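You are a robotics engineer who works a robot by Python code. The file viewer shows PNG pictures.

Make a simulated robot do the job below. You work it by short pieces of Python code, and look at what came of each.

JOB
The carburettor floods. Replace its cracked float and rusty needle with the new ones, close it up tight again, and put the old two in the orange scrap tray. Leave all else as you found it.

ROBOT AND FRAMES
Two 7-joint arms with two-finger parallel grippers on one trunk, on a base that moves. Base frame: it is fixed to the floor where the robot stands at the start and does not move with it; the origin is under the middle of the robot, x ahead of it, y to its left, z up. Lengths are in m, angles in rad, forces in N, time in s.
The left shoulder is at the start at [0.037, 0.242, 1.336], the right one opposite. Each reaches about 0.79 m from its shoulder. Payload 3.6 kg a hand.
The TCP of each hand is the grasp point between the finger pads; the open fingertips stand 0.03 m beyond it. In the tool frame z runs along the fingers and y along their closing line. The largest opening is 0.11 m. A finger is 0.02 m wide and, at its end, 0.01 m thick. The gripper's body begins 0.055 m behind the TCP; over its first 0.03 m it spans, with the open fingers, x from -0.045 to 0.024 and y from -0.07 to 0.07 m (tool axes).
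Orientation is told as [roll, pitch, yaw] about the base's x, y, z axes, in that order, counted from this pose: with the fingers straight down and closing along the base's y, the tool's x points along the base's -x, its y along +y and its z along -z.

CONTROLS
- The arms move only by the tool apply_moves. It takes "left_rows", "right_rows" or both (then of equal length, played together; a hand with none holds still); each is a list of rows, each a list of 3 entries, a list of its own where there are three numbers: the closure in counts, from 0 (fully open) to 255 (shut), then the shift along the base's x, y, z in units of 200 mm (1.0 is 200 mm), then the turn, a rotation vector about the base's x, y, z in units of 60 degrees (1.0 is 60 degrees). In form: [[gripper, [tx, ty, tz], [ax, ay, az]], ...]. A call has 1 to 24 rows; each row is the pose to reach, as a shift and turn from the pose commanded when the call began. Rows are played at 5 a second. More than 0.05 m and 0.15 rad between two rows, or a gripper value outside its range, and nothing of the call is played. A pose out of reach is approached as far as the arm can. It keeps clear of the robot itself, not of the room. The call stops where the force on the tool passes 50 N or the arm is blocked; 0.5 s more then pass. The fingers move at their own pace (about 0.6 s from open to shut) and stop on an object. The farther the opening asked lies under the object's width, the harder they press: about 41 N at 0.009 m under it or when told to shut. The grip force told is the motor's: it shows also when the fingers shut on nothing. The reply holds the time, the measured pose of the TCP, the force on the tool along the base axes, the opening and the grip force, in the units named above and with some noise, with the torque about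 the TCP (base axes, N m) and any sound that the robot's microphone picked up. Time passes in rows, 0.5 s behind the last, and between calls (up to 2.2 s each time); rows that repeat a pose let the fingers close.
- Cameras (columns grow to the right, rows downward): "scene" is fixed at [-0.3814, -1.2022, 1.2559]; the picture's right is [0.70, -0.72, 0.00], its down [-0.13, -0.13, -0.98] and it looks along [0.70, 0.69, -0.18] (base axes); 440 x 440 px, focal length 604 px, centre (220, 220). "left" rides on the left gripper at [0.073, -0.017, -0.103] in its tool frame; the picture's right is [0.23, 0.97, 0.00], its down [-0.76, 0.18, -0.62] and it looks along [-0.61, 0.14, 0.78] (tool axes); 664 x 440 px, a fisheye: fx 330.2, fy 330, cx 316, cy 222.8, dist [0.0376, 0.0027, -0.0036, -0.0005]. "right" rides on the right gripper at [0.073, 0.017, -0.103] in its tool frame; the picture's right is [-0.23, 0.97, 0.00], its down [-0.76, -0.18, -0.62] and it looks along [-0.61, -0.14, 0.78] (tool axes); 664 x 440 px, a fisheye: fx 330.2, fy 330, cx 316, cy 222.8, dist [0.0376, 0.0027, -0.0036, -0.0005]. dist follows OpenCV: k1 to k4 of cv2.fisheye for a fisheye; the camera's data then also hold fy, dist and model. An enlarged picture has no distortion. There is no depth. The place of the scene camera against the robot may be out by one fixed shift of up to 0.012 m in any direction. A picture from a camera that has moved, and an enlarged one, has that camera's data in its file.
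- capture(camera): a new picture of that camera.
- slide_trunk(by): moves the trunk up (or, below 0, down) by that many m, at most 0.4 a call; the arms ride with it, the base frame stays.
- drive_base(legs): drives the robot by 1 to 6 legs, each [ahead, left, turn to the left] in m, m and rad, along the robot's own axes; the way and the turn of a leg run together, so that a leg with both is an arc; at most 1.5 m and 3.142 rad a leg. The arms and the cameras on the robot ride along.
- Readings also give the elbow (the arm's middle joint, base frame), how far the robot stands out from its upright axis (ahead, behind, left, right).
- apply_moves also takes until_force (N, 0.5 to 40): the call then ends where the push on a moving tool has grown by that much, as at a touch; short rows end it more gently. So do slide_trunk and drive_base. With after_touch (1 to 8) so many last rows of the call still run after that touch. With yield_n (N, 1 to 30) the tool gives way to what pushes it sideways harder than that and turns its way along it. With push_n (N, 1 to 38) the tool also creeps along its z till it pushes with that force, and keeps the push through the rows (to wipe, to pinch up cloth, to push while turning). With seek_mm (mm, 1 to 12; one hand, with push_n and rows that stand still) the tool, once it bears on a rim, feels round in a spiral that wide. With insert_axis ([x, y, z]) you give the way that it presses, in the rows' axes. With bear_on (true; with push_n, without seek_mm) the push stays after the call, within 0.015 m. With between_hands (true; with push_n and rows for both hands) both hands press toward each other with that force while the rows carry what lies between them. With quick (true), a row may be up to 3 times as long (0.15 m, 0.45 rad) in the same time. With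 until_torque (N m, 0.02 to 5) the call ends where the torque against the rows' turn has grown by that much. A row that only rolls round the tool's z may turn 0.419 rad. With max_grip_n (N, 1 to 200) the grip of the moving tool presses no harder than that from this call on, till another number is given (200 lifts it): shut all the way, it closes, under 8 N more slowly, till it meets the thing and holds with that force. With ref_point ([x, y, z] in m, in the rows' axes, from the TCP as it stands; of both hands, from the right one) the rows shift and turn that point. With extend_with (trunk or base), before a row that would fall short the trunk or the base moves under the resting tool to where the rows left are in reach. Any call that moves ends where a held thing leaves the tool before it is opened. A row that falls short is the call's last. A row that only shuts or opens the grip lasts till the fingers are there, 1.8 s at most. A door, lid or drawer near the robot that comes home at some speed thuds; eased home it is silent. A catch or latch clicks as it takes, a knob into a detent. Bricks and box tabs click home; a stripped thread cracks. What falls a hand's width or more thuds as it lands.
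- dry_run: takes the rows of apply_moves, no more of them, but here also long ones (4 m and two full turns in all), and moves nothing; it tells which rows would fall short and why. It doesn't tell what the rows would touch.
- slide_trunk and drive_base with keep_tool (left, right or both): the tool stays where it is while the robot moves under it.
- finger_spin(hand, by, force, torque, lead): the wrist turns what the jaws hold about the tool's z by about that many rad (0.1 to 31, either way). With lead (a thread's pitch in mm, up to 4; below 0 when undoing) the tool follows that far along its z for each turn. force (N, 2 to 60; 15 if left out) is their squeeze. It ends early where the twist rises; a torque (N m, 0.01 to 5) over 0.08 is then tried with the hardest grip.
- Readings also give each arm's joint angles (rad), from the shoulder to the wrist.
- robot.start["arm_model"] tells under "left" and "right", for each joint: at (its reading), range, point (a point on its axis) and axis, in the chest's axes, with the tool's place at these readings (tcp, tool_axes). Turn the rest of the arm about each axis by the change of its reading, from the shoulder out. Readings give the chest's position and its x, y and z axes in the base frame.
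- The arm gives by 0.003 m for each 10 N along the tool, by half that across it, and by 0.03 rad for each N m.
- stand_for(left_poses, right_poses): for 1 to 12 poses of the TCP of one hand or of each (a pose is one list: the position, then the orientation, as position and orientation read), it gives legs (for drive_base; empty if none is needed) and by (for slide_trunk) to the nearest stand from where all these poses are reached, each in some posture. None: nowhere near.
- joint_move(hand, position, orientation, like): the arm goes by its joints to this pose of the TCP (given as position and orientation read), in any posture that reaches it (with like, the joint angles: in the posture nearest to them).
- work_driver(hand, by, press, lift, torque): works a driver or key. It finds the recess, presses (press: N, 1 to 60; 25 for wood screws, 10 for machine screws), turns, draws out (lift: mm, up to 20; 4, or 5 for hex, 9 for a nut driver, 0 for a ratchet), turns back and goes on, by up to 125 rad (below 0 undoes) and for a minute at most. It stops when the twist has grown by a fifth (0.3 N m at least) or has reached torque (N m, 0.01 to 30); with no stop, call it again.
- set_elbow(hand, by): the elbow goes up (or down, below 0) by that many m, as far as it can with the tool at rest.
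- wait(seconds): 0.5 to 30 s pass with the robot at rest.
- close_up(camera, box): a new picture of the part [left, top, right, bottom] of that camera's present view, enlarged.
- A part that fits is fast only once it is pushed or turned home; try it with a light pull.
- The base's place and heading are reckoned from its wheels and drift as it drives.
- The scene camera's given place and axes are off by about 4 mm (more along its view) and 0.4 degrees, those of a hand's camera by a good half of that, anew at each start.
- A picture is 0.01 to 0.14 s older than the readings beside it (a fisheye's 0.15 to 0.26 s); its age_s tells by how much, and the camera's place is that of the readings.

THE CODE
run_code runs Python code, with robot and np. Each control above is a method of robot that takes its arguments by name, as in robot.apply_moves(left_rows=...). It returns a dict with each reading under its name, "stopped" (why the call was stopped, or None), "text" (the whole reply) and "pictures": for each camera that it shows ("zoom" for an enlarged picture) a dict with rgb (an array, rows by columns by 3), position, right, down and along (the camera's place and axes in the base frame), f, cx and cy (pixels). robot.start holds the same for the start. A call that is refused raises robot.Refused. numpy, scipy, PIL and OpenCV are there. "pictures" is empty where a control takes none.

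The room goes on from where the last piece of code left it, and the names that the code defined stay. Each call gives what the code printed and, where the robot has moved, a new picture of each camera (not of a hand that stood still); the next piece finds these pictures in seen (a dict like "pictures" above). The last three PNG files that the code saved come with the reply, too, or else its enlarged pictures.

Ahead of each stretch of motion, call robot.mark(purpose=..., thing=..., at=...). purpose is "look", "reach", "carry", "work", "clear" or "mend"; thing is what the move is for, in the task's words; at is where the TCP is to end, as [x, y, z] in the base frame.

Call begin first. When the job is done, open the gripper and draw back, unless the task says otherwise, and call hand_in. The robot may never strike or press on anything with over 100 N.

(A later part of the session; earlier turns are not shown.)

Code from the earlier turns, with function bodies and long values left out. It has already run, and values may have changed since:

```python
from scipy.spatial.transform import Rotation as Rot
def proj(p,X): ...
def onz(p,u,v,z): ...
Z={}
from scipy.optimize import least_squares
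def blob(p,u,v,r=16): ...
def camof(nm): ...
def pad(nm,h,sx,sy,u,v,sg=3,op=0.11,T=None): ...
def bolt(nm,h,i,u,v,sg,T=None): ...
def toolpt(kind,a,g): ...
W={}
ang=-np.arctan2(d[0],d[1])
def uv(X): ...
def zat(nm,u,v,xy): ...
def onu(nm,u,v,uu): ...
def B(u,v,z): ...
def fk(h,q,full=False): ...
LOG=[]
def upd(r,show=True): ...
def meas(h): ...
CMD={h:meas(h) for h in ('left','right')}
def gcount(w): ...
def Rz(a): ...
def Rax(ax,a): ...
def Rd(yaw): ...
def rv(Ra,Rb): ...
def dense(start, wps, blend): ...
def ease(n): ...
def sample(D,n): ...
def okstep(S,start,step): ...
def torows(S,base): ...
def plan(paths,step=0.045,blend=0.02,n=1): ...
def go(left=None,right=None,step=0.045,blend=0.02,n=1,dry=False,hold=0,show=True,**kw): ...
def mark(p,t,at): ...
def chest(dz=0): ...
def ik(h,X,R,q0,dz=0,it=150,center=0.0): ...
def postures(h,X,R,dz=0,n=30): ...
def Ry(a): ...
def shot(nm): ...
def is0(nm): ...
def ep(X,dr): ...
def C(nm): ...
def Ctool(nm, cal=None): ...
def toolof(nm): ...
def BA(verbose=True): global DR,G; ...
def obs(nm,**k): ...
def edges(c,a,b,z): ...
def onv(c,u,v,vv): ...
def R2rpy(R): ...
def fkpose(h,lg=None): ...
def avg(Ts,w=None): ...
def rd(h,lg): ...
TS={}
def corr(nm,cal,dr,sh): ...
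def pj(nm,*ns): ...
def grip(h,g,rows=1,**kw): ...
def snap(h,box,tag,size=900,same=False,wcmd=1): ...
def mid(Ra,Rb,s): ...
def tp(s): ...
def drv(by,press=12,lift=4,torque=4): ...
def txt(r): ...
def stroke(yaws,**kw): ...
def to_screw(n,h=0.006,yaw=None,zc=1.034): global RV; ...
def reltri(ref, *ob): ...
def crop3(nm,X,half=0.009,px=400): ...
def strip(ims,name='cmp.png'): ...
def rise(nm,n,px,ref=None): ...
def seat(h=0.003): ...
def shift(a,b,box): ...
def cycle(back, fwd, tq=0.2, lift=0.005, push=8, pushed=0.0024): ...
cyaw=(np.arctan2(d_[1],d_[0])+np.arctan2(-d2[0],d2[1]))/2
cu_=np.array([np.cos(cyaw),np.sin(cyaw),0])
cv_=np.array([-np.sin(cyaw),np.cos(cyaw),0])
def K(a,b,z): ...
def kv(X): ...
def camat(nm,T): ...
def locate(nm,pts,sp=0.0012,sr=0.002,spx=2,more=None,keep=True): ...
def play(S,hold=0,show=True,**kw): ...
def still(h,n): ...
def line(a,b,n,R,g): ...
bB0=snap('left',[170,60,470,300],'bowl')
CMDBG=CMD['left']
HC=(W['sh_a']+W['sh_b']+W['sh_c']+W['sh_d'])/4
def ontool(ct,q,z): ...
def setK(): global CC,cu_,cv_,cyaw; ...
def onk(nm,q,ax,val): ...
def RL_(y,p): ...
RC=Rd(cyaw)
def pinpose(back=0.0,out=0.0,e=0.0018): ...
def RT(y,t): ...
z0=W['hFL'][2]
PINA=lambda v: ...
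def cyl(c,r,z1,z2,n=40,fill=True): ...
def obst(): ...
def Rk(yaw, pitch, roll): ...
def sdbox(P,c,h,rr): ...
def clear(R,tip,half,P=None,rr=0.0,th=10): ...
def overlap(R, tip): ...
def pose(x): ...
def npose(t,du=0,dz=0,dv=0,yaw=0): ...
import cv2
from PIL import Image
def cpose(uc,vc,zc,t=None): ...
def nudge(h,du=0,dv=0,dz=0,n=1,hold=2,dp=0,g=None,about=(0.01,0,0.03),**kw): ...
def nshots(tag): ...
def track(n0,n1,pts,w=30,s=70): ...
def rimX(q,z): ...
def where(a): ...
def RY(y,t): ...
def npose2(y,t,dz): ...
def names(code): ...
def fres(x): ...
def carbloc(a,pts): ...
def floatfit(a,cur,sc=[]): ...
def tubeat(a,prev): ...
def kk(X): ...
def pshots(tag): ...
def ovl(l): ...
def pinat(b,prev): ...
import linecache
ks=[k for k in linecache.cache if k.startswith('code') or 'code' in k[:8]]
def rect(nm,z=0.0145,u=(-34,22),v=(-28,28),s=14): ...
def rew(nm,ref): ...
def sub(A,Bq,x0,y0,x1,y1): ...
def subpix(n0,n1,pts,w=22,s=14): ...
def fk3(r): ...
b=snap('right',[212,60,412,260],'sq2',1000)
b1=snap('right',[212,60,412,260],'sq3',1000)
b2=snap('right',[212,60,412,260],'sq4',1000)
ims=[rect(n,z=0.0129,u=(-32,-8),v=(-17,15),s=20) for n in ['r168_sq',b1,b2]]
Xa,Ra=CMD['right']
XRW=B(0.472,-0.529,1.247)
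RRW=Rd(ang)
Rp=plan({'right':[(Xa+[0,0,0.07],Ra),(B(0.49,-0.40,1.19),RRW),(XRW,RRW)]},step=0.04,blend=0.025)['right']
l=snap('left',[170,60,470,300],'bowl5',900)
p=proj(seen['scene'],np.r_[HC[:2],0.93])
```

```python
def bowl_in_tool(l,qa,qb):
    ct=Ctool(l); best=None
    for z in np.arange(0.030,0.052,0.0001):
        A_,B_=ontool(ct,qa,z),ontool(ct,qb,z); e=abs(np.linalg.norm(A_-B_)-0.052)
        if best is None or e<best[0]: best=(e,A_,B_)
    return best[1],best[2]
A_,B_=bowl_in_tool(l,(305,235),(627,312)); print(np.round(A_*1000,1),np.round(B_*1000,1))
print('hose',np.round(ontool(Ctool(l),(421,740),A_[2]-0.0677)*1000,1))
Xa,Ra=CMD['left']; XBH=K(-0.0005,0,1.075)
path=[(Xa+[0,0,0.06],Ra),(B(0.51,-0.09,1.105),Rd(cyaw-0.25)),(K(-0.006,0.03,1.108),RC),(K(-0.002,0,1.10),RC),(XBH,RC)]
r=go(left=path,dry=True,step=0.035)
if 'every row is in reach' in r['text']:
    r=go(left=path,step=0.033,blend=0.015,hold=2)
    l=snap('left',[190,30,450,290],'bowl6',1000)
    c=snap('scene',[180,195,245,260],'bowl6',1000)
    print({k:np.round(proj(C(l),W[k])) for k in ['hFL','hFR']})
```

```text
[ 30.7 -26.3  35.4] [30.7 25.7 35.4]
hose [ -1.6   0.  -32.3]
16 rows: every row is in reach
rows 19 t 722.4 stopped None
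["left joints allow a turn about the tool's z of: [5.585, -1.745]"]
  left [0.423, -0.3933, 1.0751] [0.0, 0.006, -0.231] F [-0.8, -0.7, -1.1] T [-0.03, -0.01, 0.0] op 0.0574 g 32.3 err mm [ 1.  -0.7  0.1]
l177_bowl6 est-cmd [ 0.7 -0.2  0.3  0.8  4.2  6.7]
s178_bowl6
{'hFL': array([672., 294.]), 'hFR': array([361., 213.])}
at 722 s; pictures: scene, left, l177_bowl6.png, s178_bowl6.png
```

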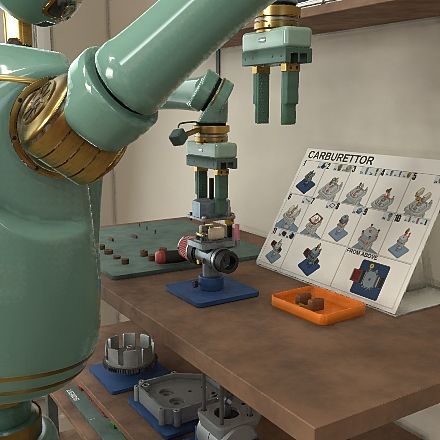

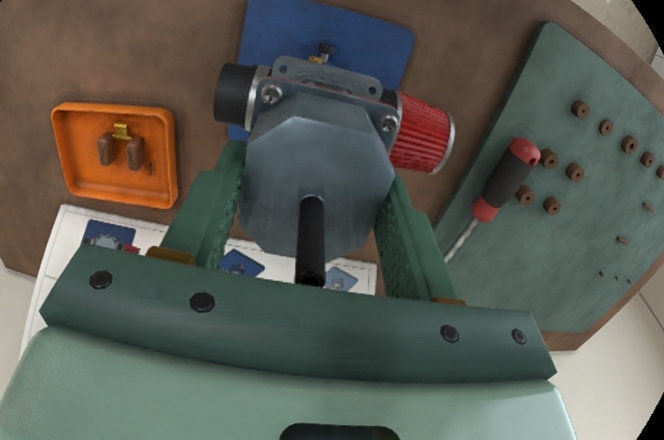

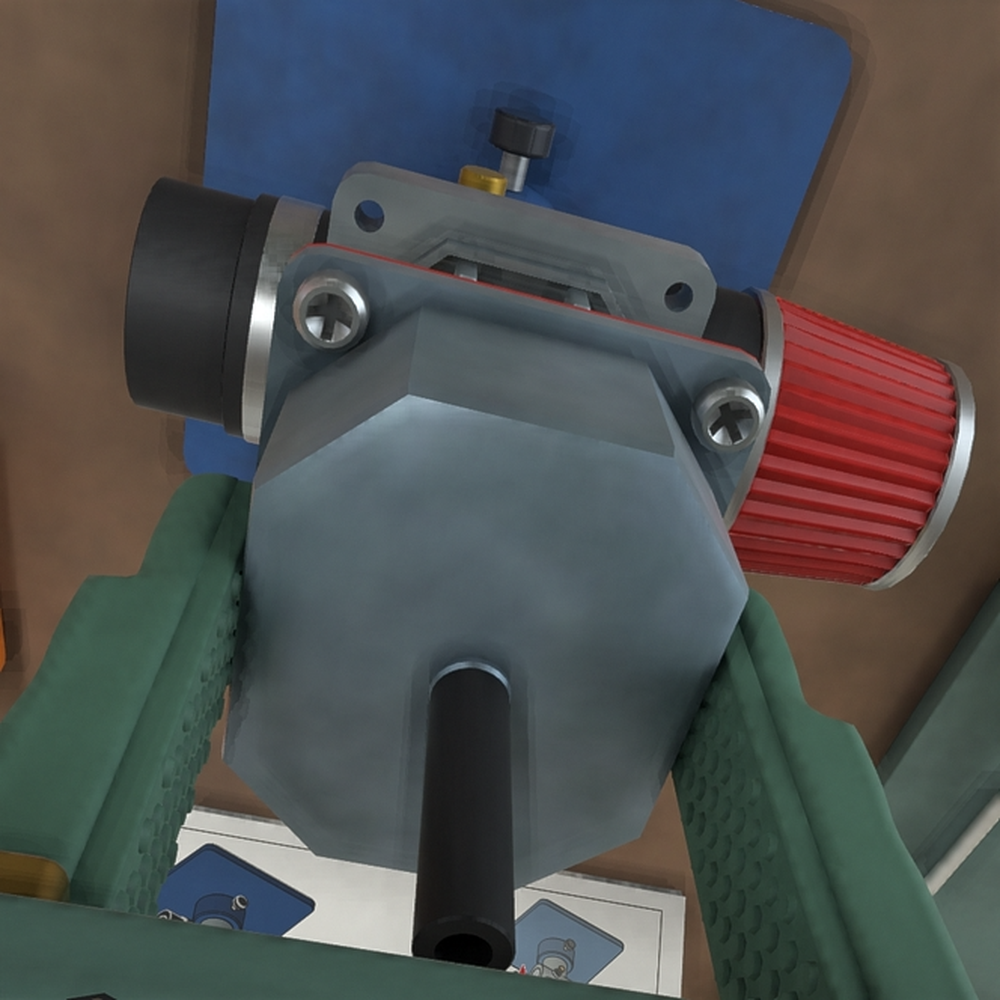

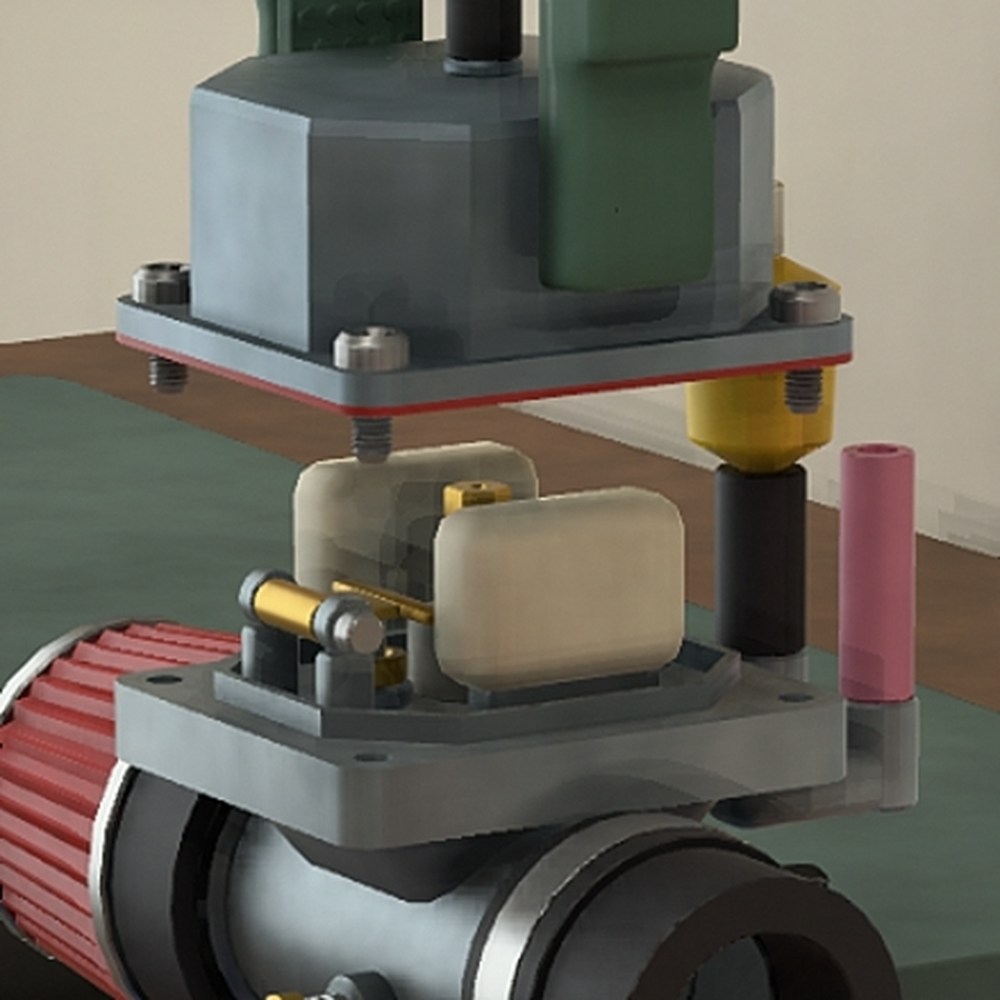

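```python
T=carbloc(l,dict(hFR=(369,216),hFL=(679,297)))
HK={'FL':(-31,26),'FR':(-31,-26),'BR':(31,-26),'BL':(31,26)}
def sceneoff(c,obs): 
    d=np.mean([np.array(q)-proj(C(c),W[k]) for k,q in obs.items()],0); print('scene off',np.round(d,1)); return d
so=sceneoff(c,dict(hFL=(164,680),hFR=(372,757),hBR=(797,698)))
def bowlfit(obs):
    def P(x,k,z): return np.array([x[0],x[1],x[2]])+Rot.from_rotvec(x[3:]).as_matrix()@np.array([*HK[k],z])
    def Wp(x,k,z): p=P(x,k,z)/1000; return K(p[0],p[1],z0+p[2])
    def fr(x): return np.concatenate([(proj(C(n),Wp(x,k,z))-np.array(q))/sg for n,k,z,q,sg in obs]+[x[3:]/0.02])
    s=least_squares(fr,np.r_[0,0,20,0,0,0.],x_scale=[1,1,1,.01,.01,.01]); print('bowl',np.round(s.x[:3],2),'rot deg',np.round(np.degrees(s.x[3:]),2),'res',np.round(s.fun[:-3],1))
    print({k:np.round(P(s.x,k,-6.3)-[*HK[k],0],2).tolist() for k in HK}); return s.x
xb=bowlfit([(l,'FR',8.8,(329,318),1.5),(l,'FL',8.8,(729,420),1.5)]+[(c,k,z,np.array(q)-so,1.5) for k,z,q in [('FL',8.8,(162,269)),('FR',8.8,(371,333)),('BR',8.8,(805,287)),('FL',-6.3,(168,389)),('FR',-6.3,(373,459)),('BR',-6.3,(806,410))]])
print('tcp',kk(T[0]),np.round(np.degrees(rv(RC,T[1])),2))
```

```text
locate d [-0.5 -1.2 -0.1 -0.3  0.1  0.1] res [-0.3 -0.1 -0.2 -0. ]
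scene off [-0.5  0.1]
bowl [ 0.39 -0.92 43.84] rot deg [ 0.04  0.21 -0.66] res [-1.1 -1.   1.6  0.6  3.   1.3  1.3  1.2 -1.1  1.1 -0.4 -0.2  0.2 -1.4
 -2.2 -1.6]
{'FL': [0.67, -0.56, 37.67], 'FR': [0.07, -0.56, 37.64], 'BR': [0.07, -1.27, 37.41], 'BL': [0.66, -1.27, 37.44]}
tcp [-0.14 -1.29 87.18] [0.03 0.25 0.39]
at 722 s; pictures: none, as the robot has not moved
```

```python
def redline(l,x0,x1,y0,y1,z):
    im=Z[l]['rgb'].astype(float); red=im[...,0]-0.5*(im[...,1]+im[...,2]); P=[]
    for x in range(x0,x1,6):
        yc=int(y0+(y1-y0)*(x-x0)/(x1-x0)); seg=np.clip(red[yc-10:yc+11,x]-15,0,None)
        if seg.sum()>40: P.append(kk(onz(C(l),x,yc-10+(seg*np.arange(21)).sum()/seg.sum(),z0+z/1000)))
    P=np.array(P); m=np.polyfit(P[:,1],P[:,0],1); print('front edge u=%.2f yaw %.2f deg'%(m[1],-np.degrees(m[0])),len(P)); return m
redline(l,350,700,250,341,44.4)
for q in [(410,395),(675,457),(253,488),(750,590)]: print(kk(onz(C(l),*q,z0+0.0778)))
print(bB0, np.round(kk(CMDBG[0]),1)); Image.fromarray(Z[bB0]['rgb']).save('ref0.png')
```

```text
front edge u=-36.80 yaw -0.03 deg 59
[-33.1  -15.51  77.8 ]
[-33.21  13.09  77.8 ]
[-19.13 -30.04  77.8 ]
[-20.07  26.99  77.8 ]
l45_bowl [-1.8  1.9 43.8]
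at 722 s; pictures: ref0.png
```

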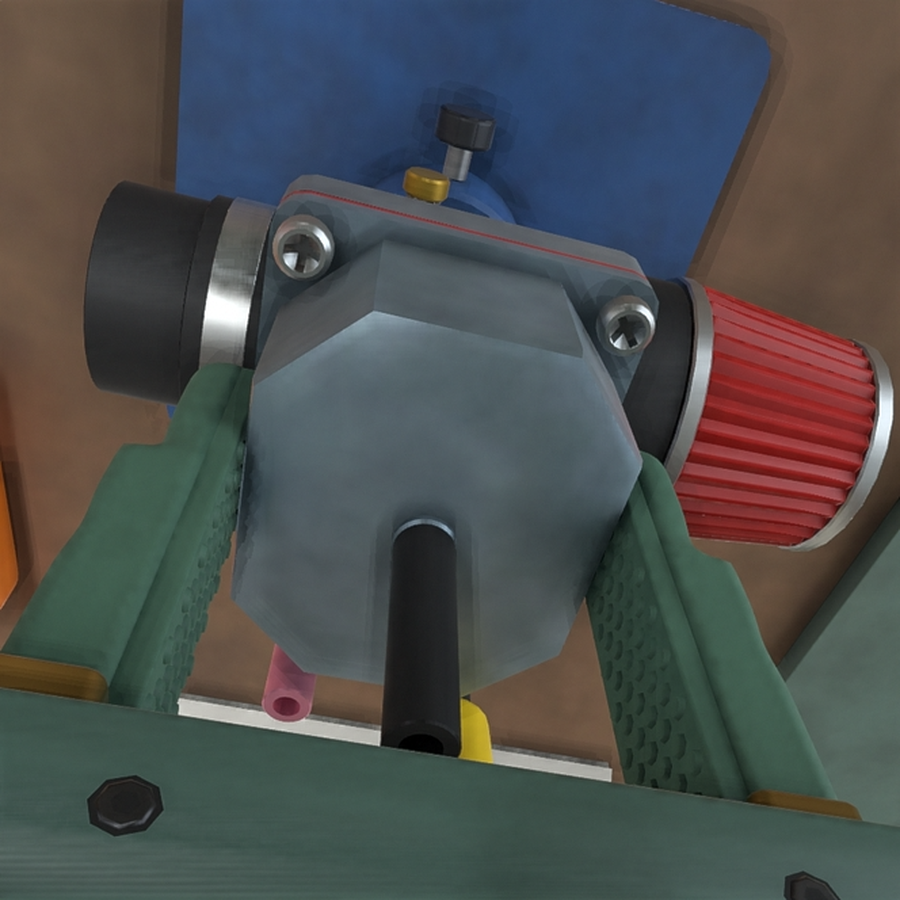

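```python
def bshots(tag): return snap('left',[190,30,450,290],tag,1000), snap('scene',[180,195,245,260],tag,1000)
TB0=T; BOWL=T[1].T@(K(0.00015,-0.0013,z0+0.0438)-T[0]); print(np.round(BOWL*1000,2))
lB6,cB6=l,c
def bowlat(l,c):
    pts=[]
    A=cv2.cvtColor(Z[lB6]['rgb'],cv2.COLOR_RGB2GRAY); Bm=cv2.cvtColor(Z[l]['rgb'],cv2.COLOR_RGB2GRAY)
    for k,q in dict(hFR=(369,216),hFL=(679,297)).items():
        p2=np.round(proj(C(l),W[k])).astype(int); sc_=(np.linalg.norm(C(lB6)['position']-W[k])/np.linalg.norm(C(l)['position']-W[k]))
        tm=cv2.getRectSubPix(cv2.resize(A,None,fx=sc_,fy=sc_),(41,41),((q[0]+.5)*sc_-.5,(q[1]+.5)*sc_-.5)); s=22
        m=cv2.matchTemplate(Bm[p2[1]-20-s:p2[1]+21+s,p2[0]-20-s:p2[0]+21+s],tm,cv2.TM_CCOEFF_NORMED); _,sc,_,lc=cv2.minMaxLoc(m)
        print(k,round(sc,2),end=' ')
        if sc>0.7: pts.append((W[k],p2+np.array(lc)-s))
    T=locate(l,pts) if pts else TS[shot(l)]
    Xb=T[0]+T[1]@BOWL; print('bowl',kk(Xb),'yaw',round(np.degrees(rv(TB0[1],T[1])[2]),2))
    for k,q in [('FL',(168,375)),('FR',(372,350)),('BR',(805,302))]:
        zz={'FL':-4,'FR':6.5,'BR':6.5}[k]; P6=K(HK[k][0]/1000+0.00015,HK[k][1]/1000-0.0013,z0+(43.8+zz)/1000)
        pred=np.array(q)+proj(C(c),Xb+T[1]@TB0[1].T@(P6-K(0.00015,-0.0013,z0+0.0438)))-proj(C(cB6),P6)
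        A=cv2.cvtColor(Z[cB6]['rgb'],cv2.COLOR_RGB2GRAY); Bm=cv2.cvtColor(Z[c]['rgb'],cv2.COLOR_RGB2GRAY); x2,y2=np.round(pred).astype(int); w=18 if k=='FL' else 30; hh=12; s=16
        m=cv2.matchTemplate(Bm[y2-hh-s:y2+hh+s+1,x2-w-s:x2+w+s+1],A[q[1]-hh:q[1]+hh+1,q[0]-w:q[0]+w+1],cv2.TM_CCOEFF_NORMED); _,sc,_,lc=cv2.minMaxLoc(m)
        print(' scene',k,np.round(np.array([x2+lc[0]-s,y2+lc[1]-s])-pred,1),round(sc,2),end='')
    print(); return kk(Xb)
Xa,Ra=CMD['left']; dl=(-0.15*cu_+1.3*cv_)/1000; Rb=Rz(np.radians(-0.15))@Ra
r=play({'left':[(Xa+dl+[0,0,-z/1000],Rb,255) for z in (2,6,10,13.5)]},hold=1)
l,c=bshots('bowl7'); bb=bowlat(l,c)
```

```text
[-0.48  0.01 43.38]
rows 5 t 724.0 stopped None []
  left [0.4222, -0.3923, 1.0606] [-0.001, 0.005, -0.239] F [0.5, 1.0, -0.3] T [0.0, -0.01, 0.01] op 0.0574 g 32.5 err mm [ 0.1 -1.  -0.9]
l179_bowl7 est-cmd [-0.3 -0.5 -0.4  0.8  4.7  0.7]
s180_bowl7
hFR 0.79 hFL 0.92 locate d [ 0.1 -1.   0.  -0.3  0.   0.5] res [-0.5  1.2  0.1 -1.3]
bowl [-0.26 -0.1  29.89] yaw -0.47
 scene FL [-5.2  0.7] 0.96 scene FR [-5.3  1.1] 0.97 scene BR [-6.5  1.2] 0.97
at 724 s; pictures: scene, left, l179_bowl7.png, s180_bowl7.png
```

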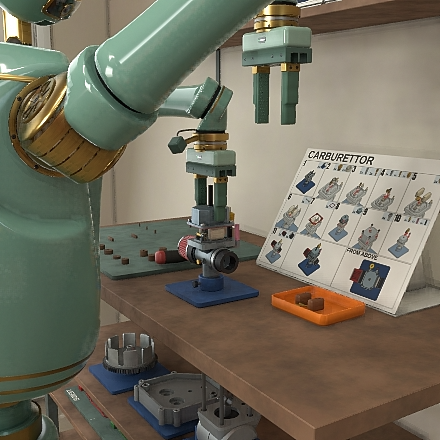

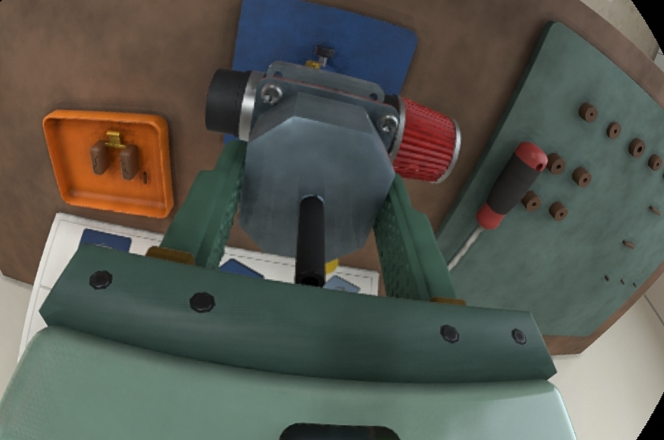

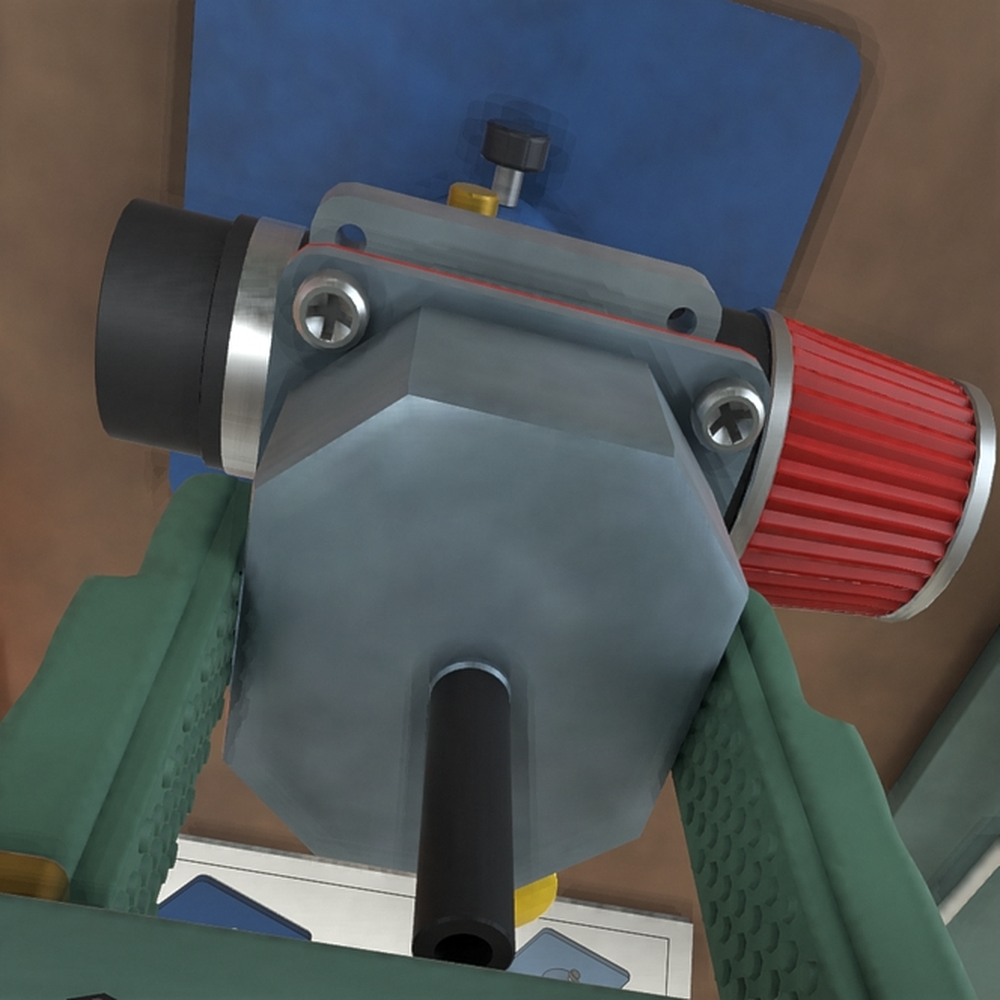

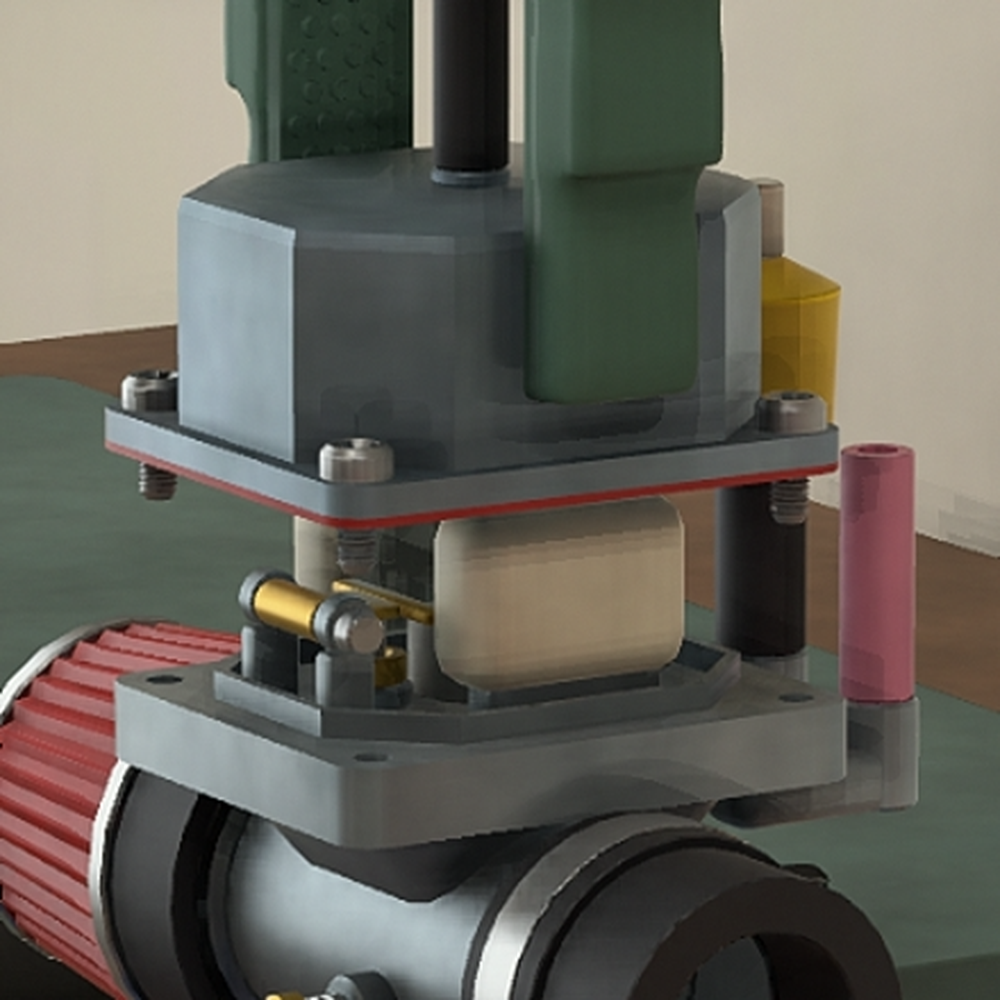

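```python
Xa,Ra=CMD['left']; dl=(0.7*cu_)/1000; Rb=Rz(np.radians(0.25))@Ra
r=play({'left':[(Xa+dl+[0,0,-z/1000],Rb,255) for z in (0.5,1.5,4,8,12,16,19,21.3)]},hold=1,until_force=3.5)
l,c=bshots('bowl8')
c2=snap('scene',[185,228,239,250],'bowl8b',1200)
b=snap('right',[490,20,580,110],'bowl8',900)
```

```text
rows 9 t 726.1 stopped None []
  left [0.4217, -0.3935, 1.04] [0.0, 0.004, -0.23] F [-0.4, 0.1, -0.8] T [-0.01, 0.01, -0.01] op 0.0574 g 32.1 err mm [-1.1 -2.  -0.2]
l181_bowl8 est-cmd [-1.3 -1.1 -0.1  1.3  4.8  4.8]
s182_bowl8
s183_bowl8b
r184_bowl8 est-cmd [ 0.2 -0.   0.5  0.1 -0.4 -3. ]
at 726 s; pictures: scene, left, s182_bowl8.png, s183_bowl8b.png, r184_bowl8.png
```

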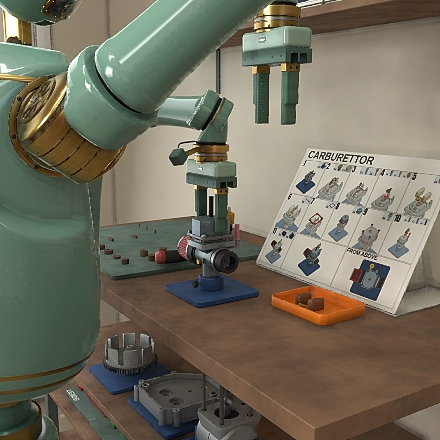

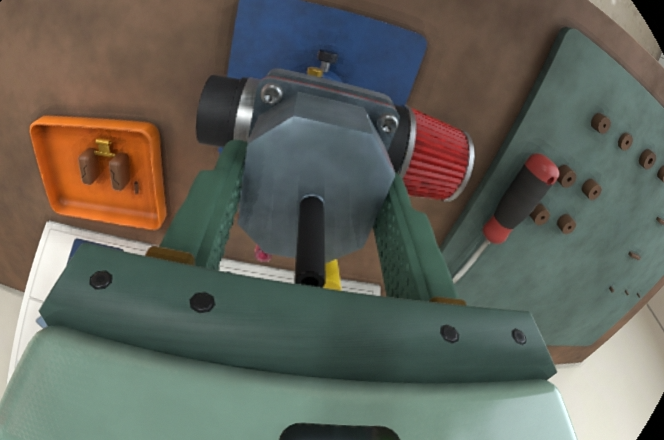

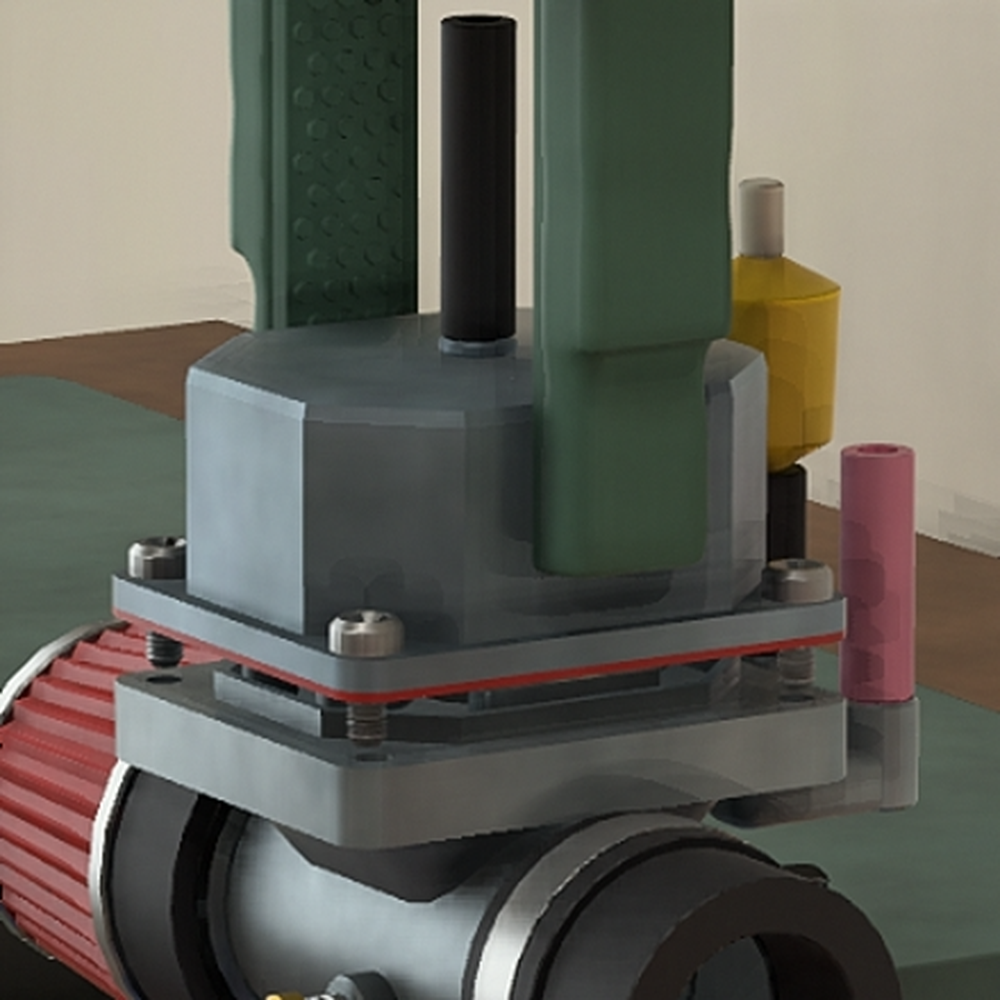

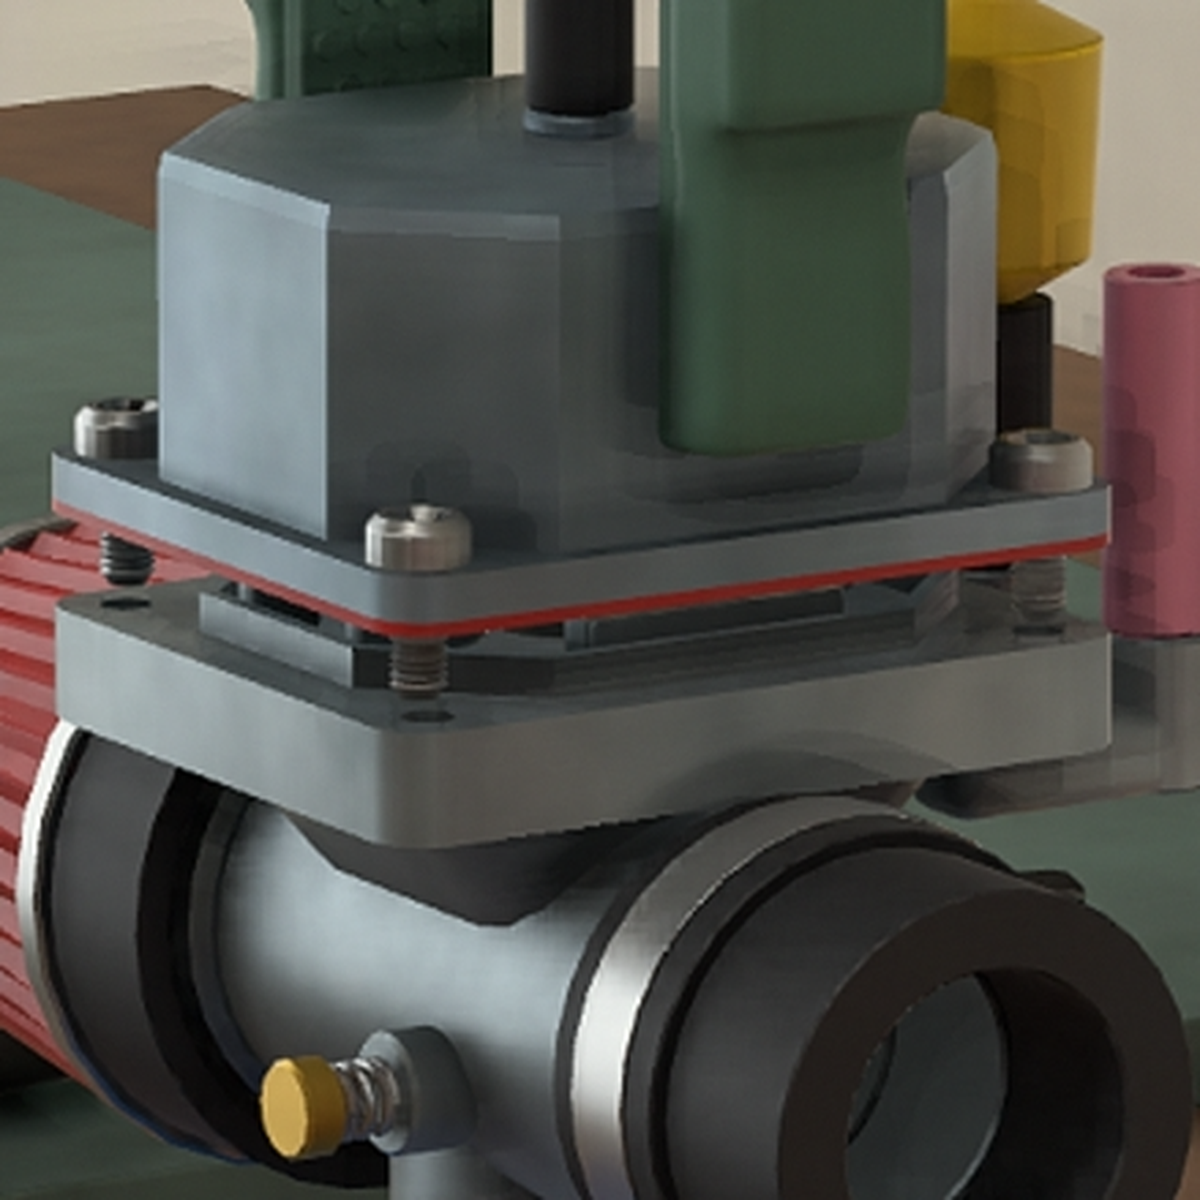

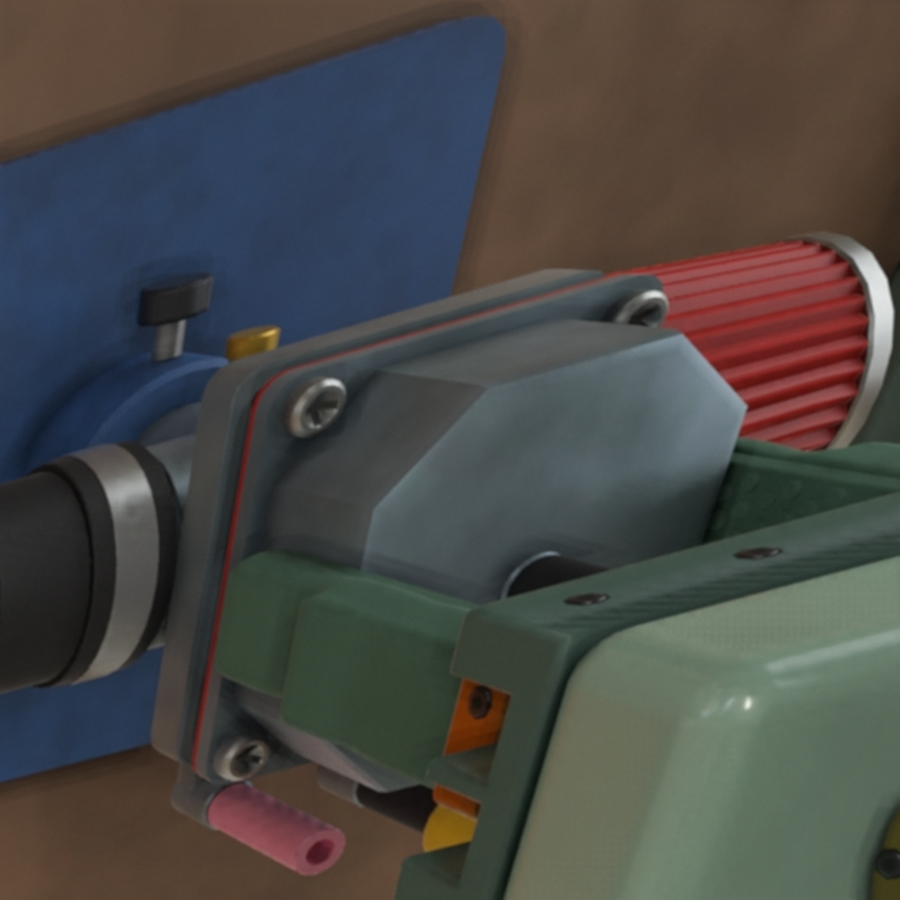

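```python
def warp_to(src,dst,z):
    c0=C(dst); c1=C(src); h,w=Z[dst]['rgb'].shape[:2]; x,y=np.meshgrid(np.arange(w),np.arange(h))
    d=((x-c0['cx'])/c0['f'])[...,None]*c0['right']+((y-c0['cy'])/c0['f'])[...,None]*c0['down']+c0['along']
    P=c0['position']+d*((z-c0['position'][2])/d[...,2])[...,None]; Q=P-c1['position']; wv=Q@c1['along']
    return cv2.remap(Z[src]['rgb'],(c1['f']*(Q@c1['right'])/wv+c1['cx']).astype(np.float32),(c1['f']*(Q@c1['down'])/wv+c1['cy']).astype(np.float32),cv2.INTER_CUBIC)
def matchpts(src,dst,pts,w=(22,14),s=18):
    out=[]
    for X in pts:
        A=cv2.cvtColor(warp_to(src,dst,X[2]),cv2.COLOR_RGB2GRAY); Bm=cv2.cvtColor(Z[dst]['rgb'],cv2.COLOR_RGB2GRAY); p=proj(C(dst),X); x,y=np.round(p).astype(int)
        m=cv2.matchTemplate(Bm[y-w[1]-s:y+w[1]+s+1,x-w[0]-s:x+w[0]+s+1],A[y-w[1]:y+w[1]+1,x-w[0]:x+w[0]+1],cv2.TM_CCOEFF_NORMED); _,sc,_,lc=cv2.minMaxLoc(m)
        print(np.array(lc)-s,round(sc,2),end='; ')
        if sc>0.75: out.append((X,p+np.array(lc)-s))
    print(); return out
SRC='l130_nf7'
CP=[onz(C(SRC),476,60,z0-0.031),onz(C(SRC),268,62,z0-0.008),onz(C(SRC),812,192,z0-0.008),onz(C(SRC),150,105,z0-0.03)]
print([kk(X) for X in CP])
T=locate(l,matchpts(SRC,l,CP)); bb=kk(T[0]+T[1]@BOWL); print('bowl',bb,'yaw',np.degrees(rv(TB0[1],T[1])))
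Image.fromarray(Z[l]['rgb']).save('cmp.png')
```

```text
[array([-35.4 ,  -8.37, -31.  ]), array([-35.75, -29.12,  -8.  ]), array([-36.63,  27.22,  -8.  ]), array([-22.45, -43.4 , -30.  ])]
[ 8 -1] 0.93; [10 -2] 0.87; [10 -1] 0.96; [ 8 -1] 0.99; 
locate d [ 0.2 -1.3 -0.1 -0.2  0.   0.2] res [ 0.5 -0.2 -0.5  0.6 -0.5 -0.1  0.1 -0.2]
bowl [-0.05 -1.02  8.58] yaw [ 0.0342  0.0314 -0.0057]
at 726 s; pictures: cmp.png
```

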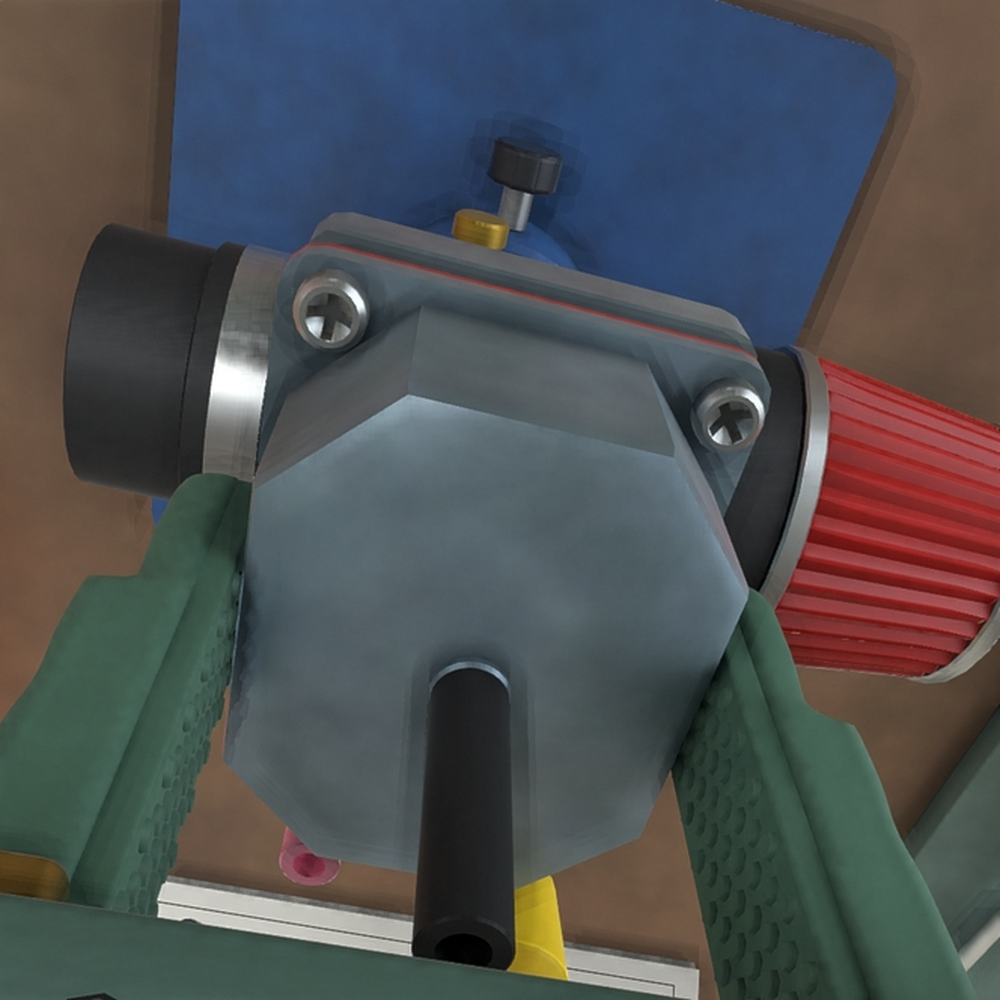

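```python
T0_=locate(bB0,matchpts(SRC,bB0,CP))
FEAT=[onz(C(bB0),378,312,z0+0.034),onz(C(bB0),582,358,z0+0.034),onz(C(bB0),383,243,z0+0.005),onz(C(bB0),255,386,z0+0.034),onz(C(bB0),642,464,z0+0.034)]
print([kk(X) for X in FEAT])
for zb in (8.58,):
    now=[onz(C(l),410,395,z0+0.034+zb/1000),onz(C(l),675,457,z0+0.034+zb/1000),onz(C(l),420,309,z0+0.005+zb/1000),onz(C(l),253,489,z0+0.034+zb/1000),onz(C(l),750,590,z0+0.034+zb/1000)]
    print([kk(X)-kk(Y) for X,Y in zip(now,FEAT)])
redline(bB0,320,600,195,263,0.6); redline(l,350,700,250,341,9.2)
```

```text
[4 4] 0.93; [5 5] 0.9; [5 5] 0.98; [4 5] 0.98; 
locate d [-0.7 -0.8 -0.5 -0.1  0.1 -0. ] res [ 0.2  0.4 -0.2  0.1 -0.5 -0.2  0.2 -0.7]
[array([-33.42, -13.29,  34.  ]), array([-33.55,  14.68,  34.  ]), array([-33.15, -14.2 ,   5.  ]), array([-19.23, -27.89,  34.  ]), array([-19.99,  28.69,  34.  ])]
[array([ 0.15, -1.94,  8.58]), array([ 0.17, -1.29,  8.58]), array([-0.25, -1.38,  8.58]), array([ 0.03, -1.85,  8.58]), array([-0.24, -1.41,  8.58])]
front edge u=-36.86 yaw 0.05 deg 47
front edge u=-36.99 yaw -0.03 deg 59
at 726 s; pictures: none, as the robot has not moved
```

```python
cand=[k for k in Z if k[0]=='s' and Z[k]['f']>604*11]
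ok=[]
for k in cand:
    p1=proj(C(k),K(-0.037,0.032,z0)); p2=proj(C(k),K(0.037,-0.032,z0)); n=Z[k]['rgb'].shape[0]
    if min(*p1,*p2)>10 and max(*p1,*p2)<n-10: ok.append(k)
print(ok)
rows_=[]
for k in [ok[0],ok[min(2,len(ok)-1)],'s46_bowl','s183_bowl8b']:
    im=rew(k,'s183_bowl8b'); rows_.append(np.hstack([im[400:760,20:220],im[480:840,330:600],im[400:760,960:1160]]))
im=np.vstack([np.hstack(rows_[:2]),np.hstack(rows_[2:])]); Image.fromarray(im).save('cmp.png')
```

```text
['s_carb', 's10_tip', 's11_u0', 's12_u', 's13_u0', 's14_u', 's15_u', 's20_u', 's21_u', 's22_u', 's23_u', 's36_bowl', 's37_bowl', 's38_bowl', 's39_bowl', 's40_u', 's46_bowl', 's47_bowl', 's48_bowl', 's49_open', 's61_float', 's178_bowl6', 's180_bowl7', 's182_bowl8', 's183_bowl8b']
at 726 s; pictures: cmp.png
```

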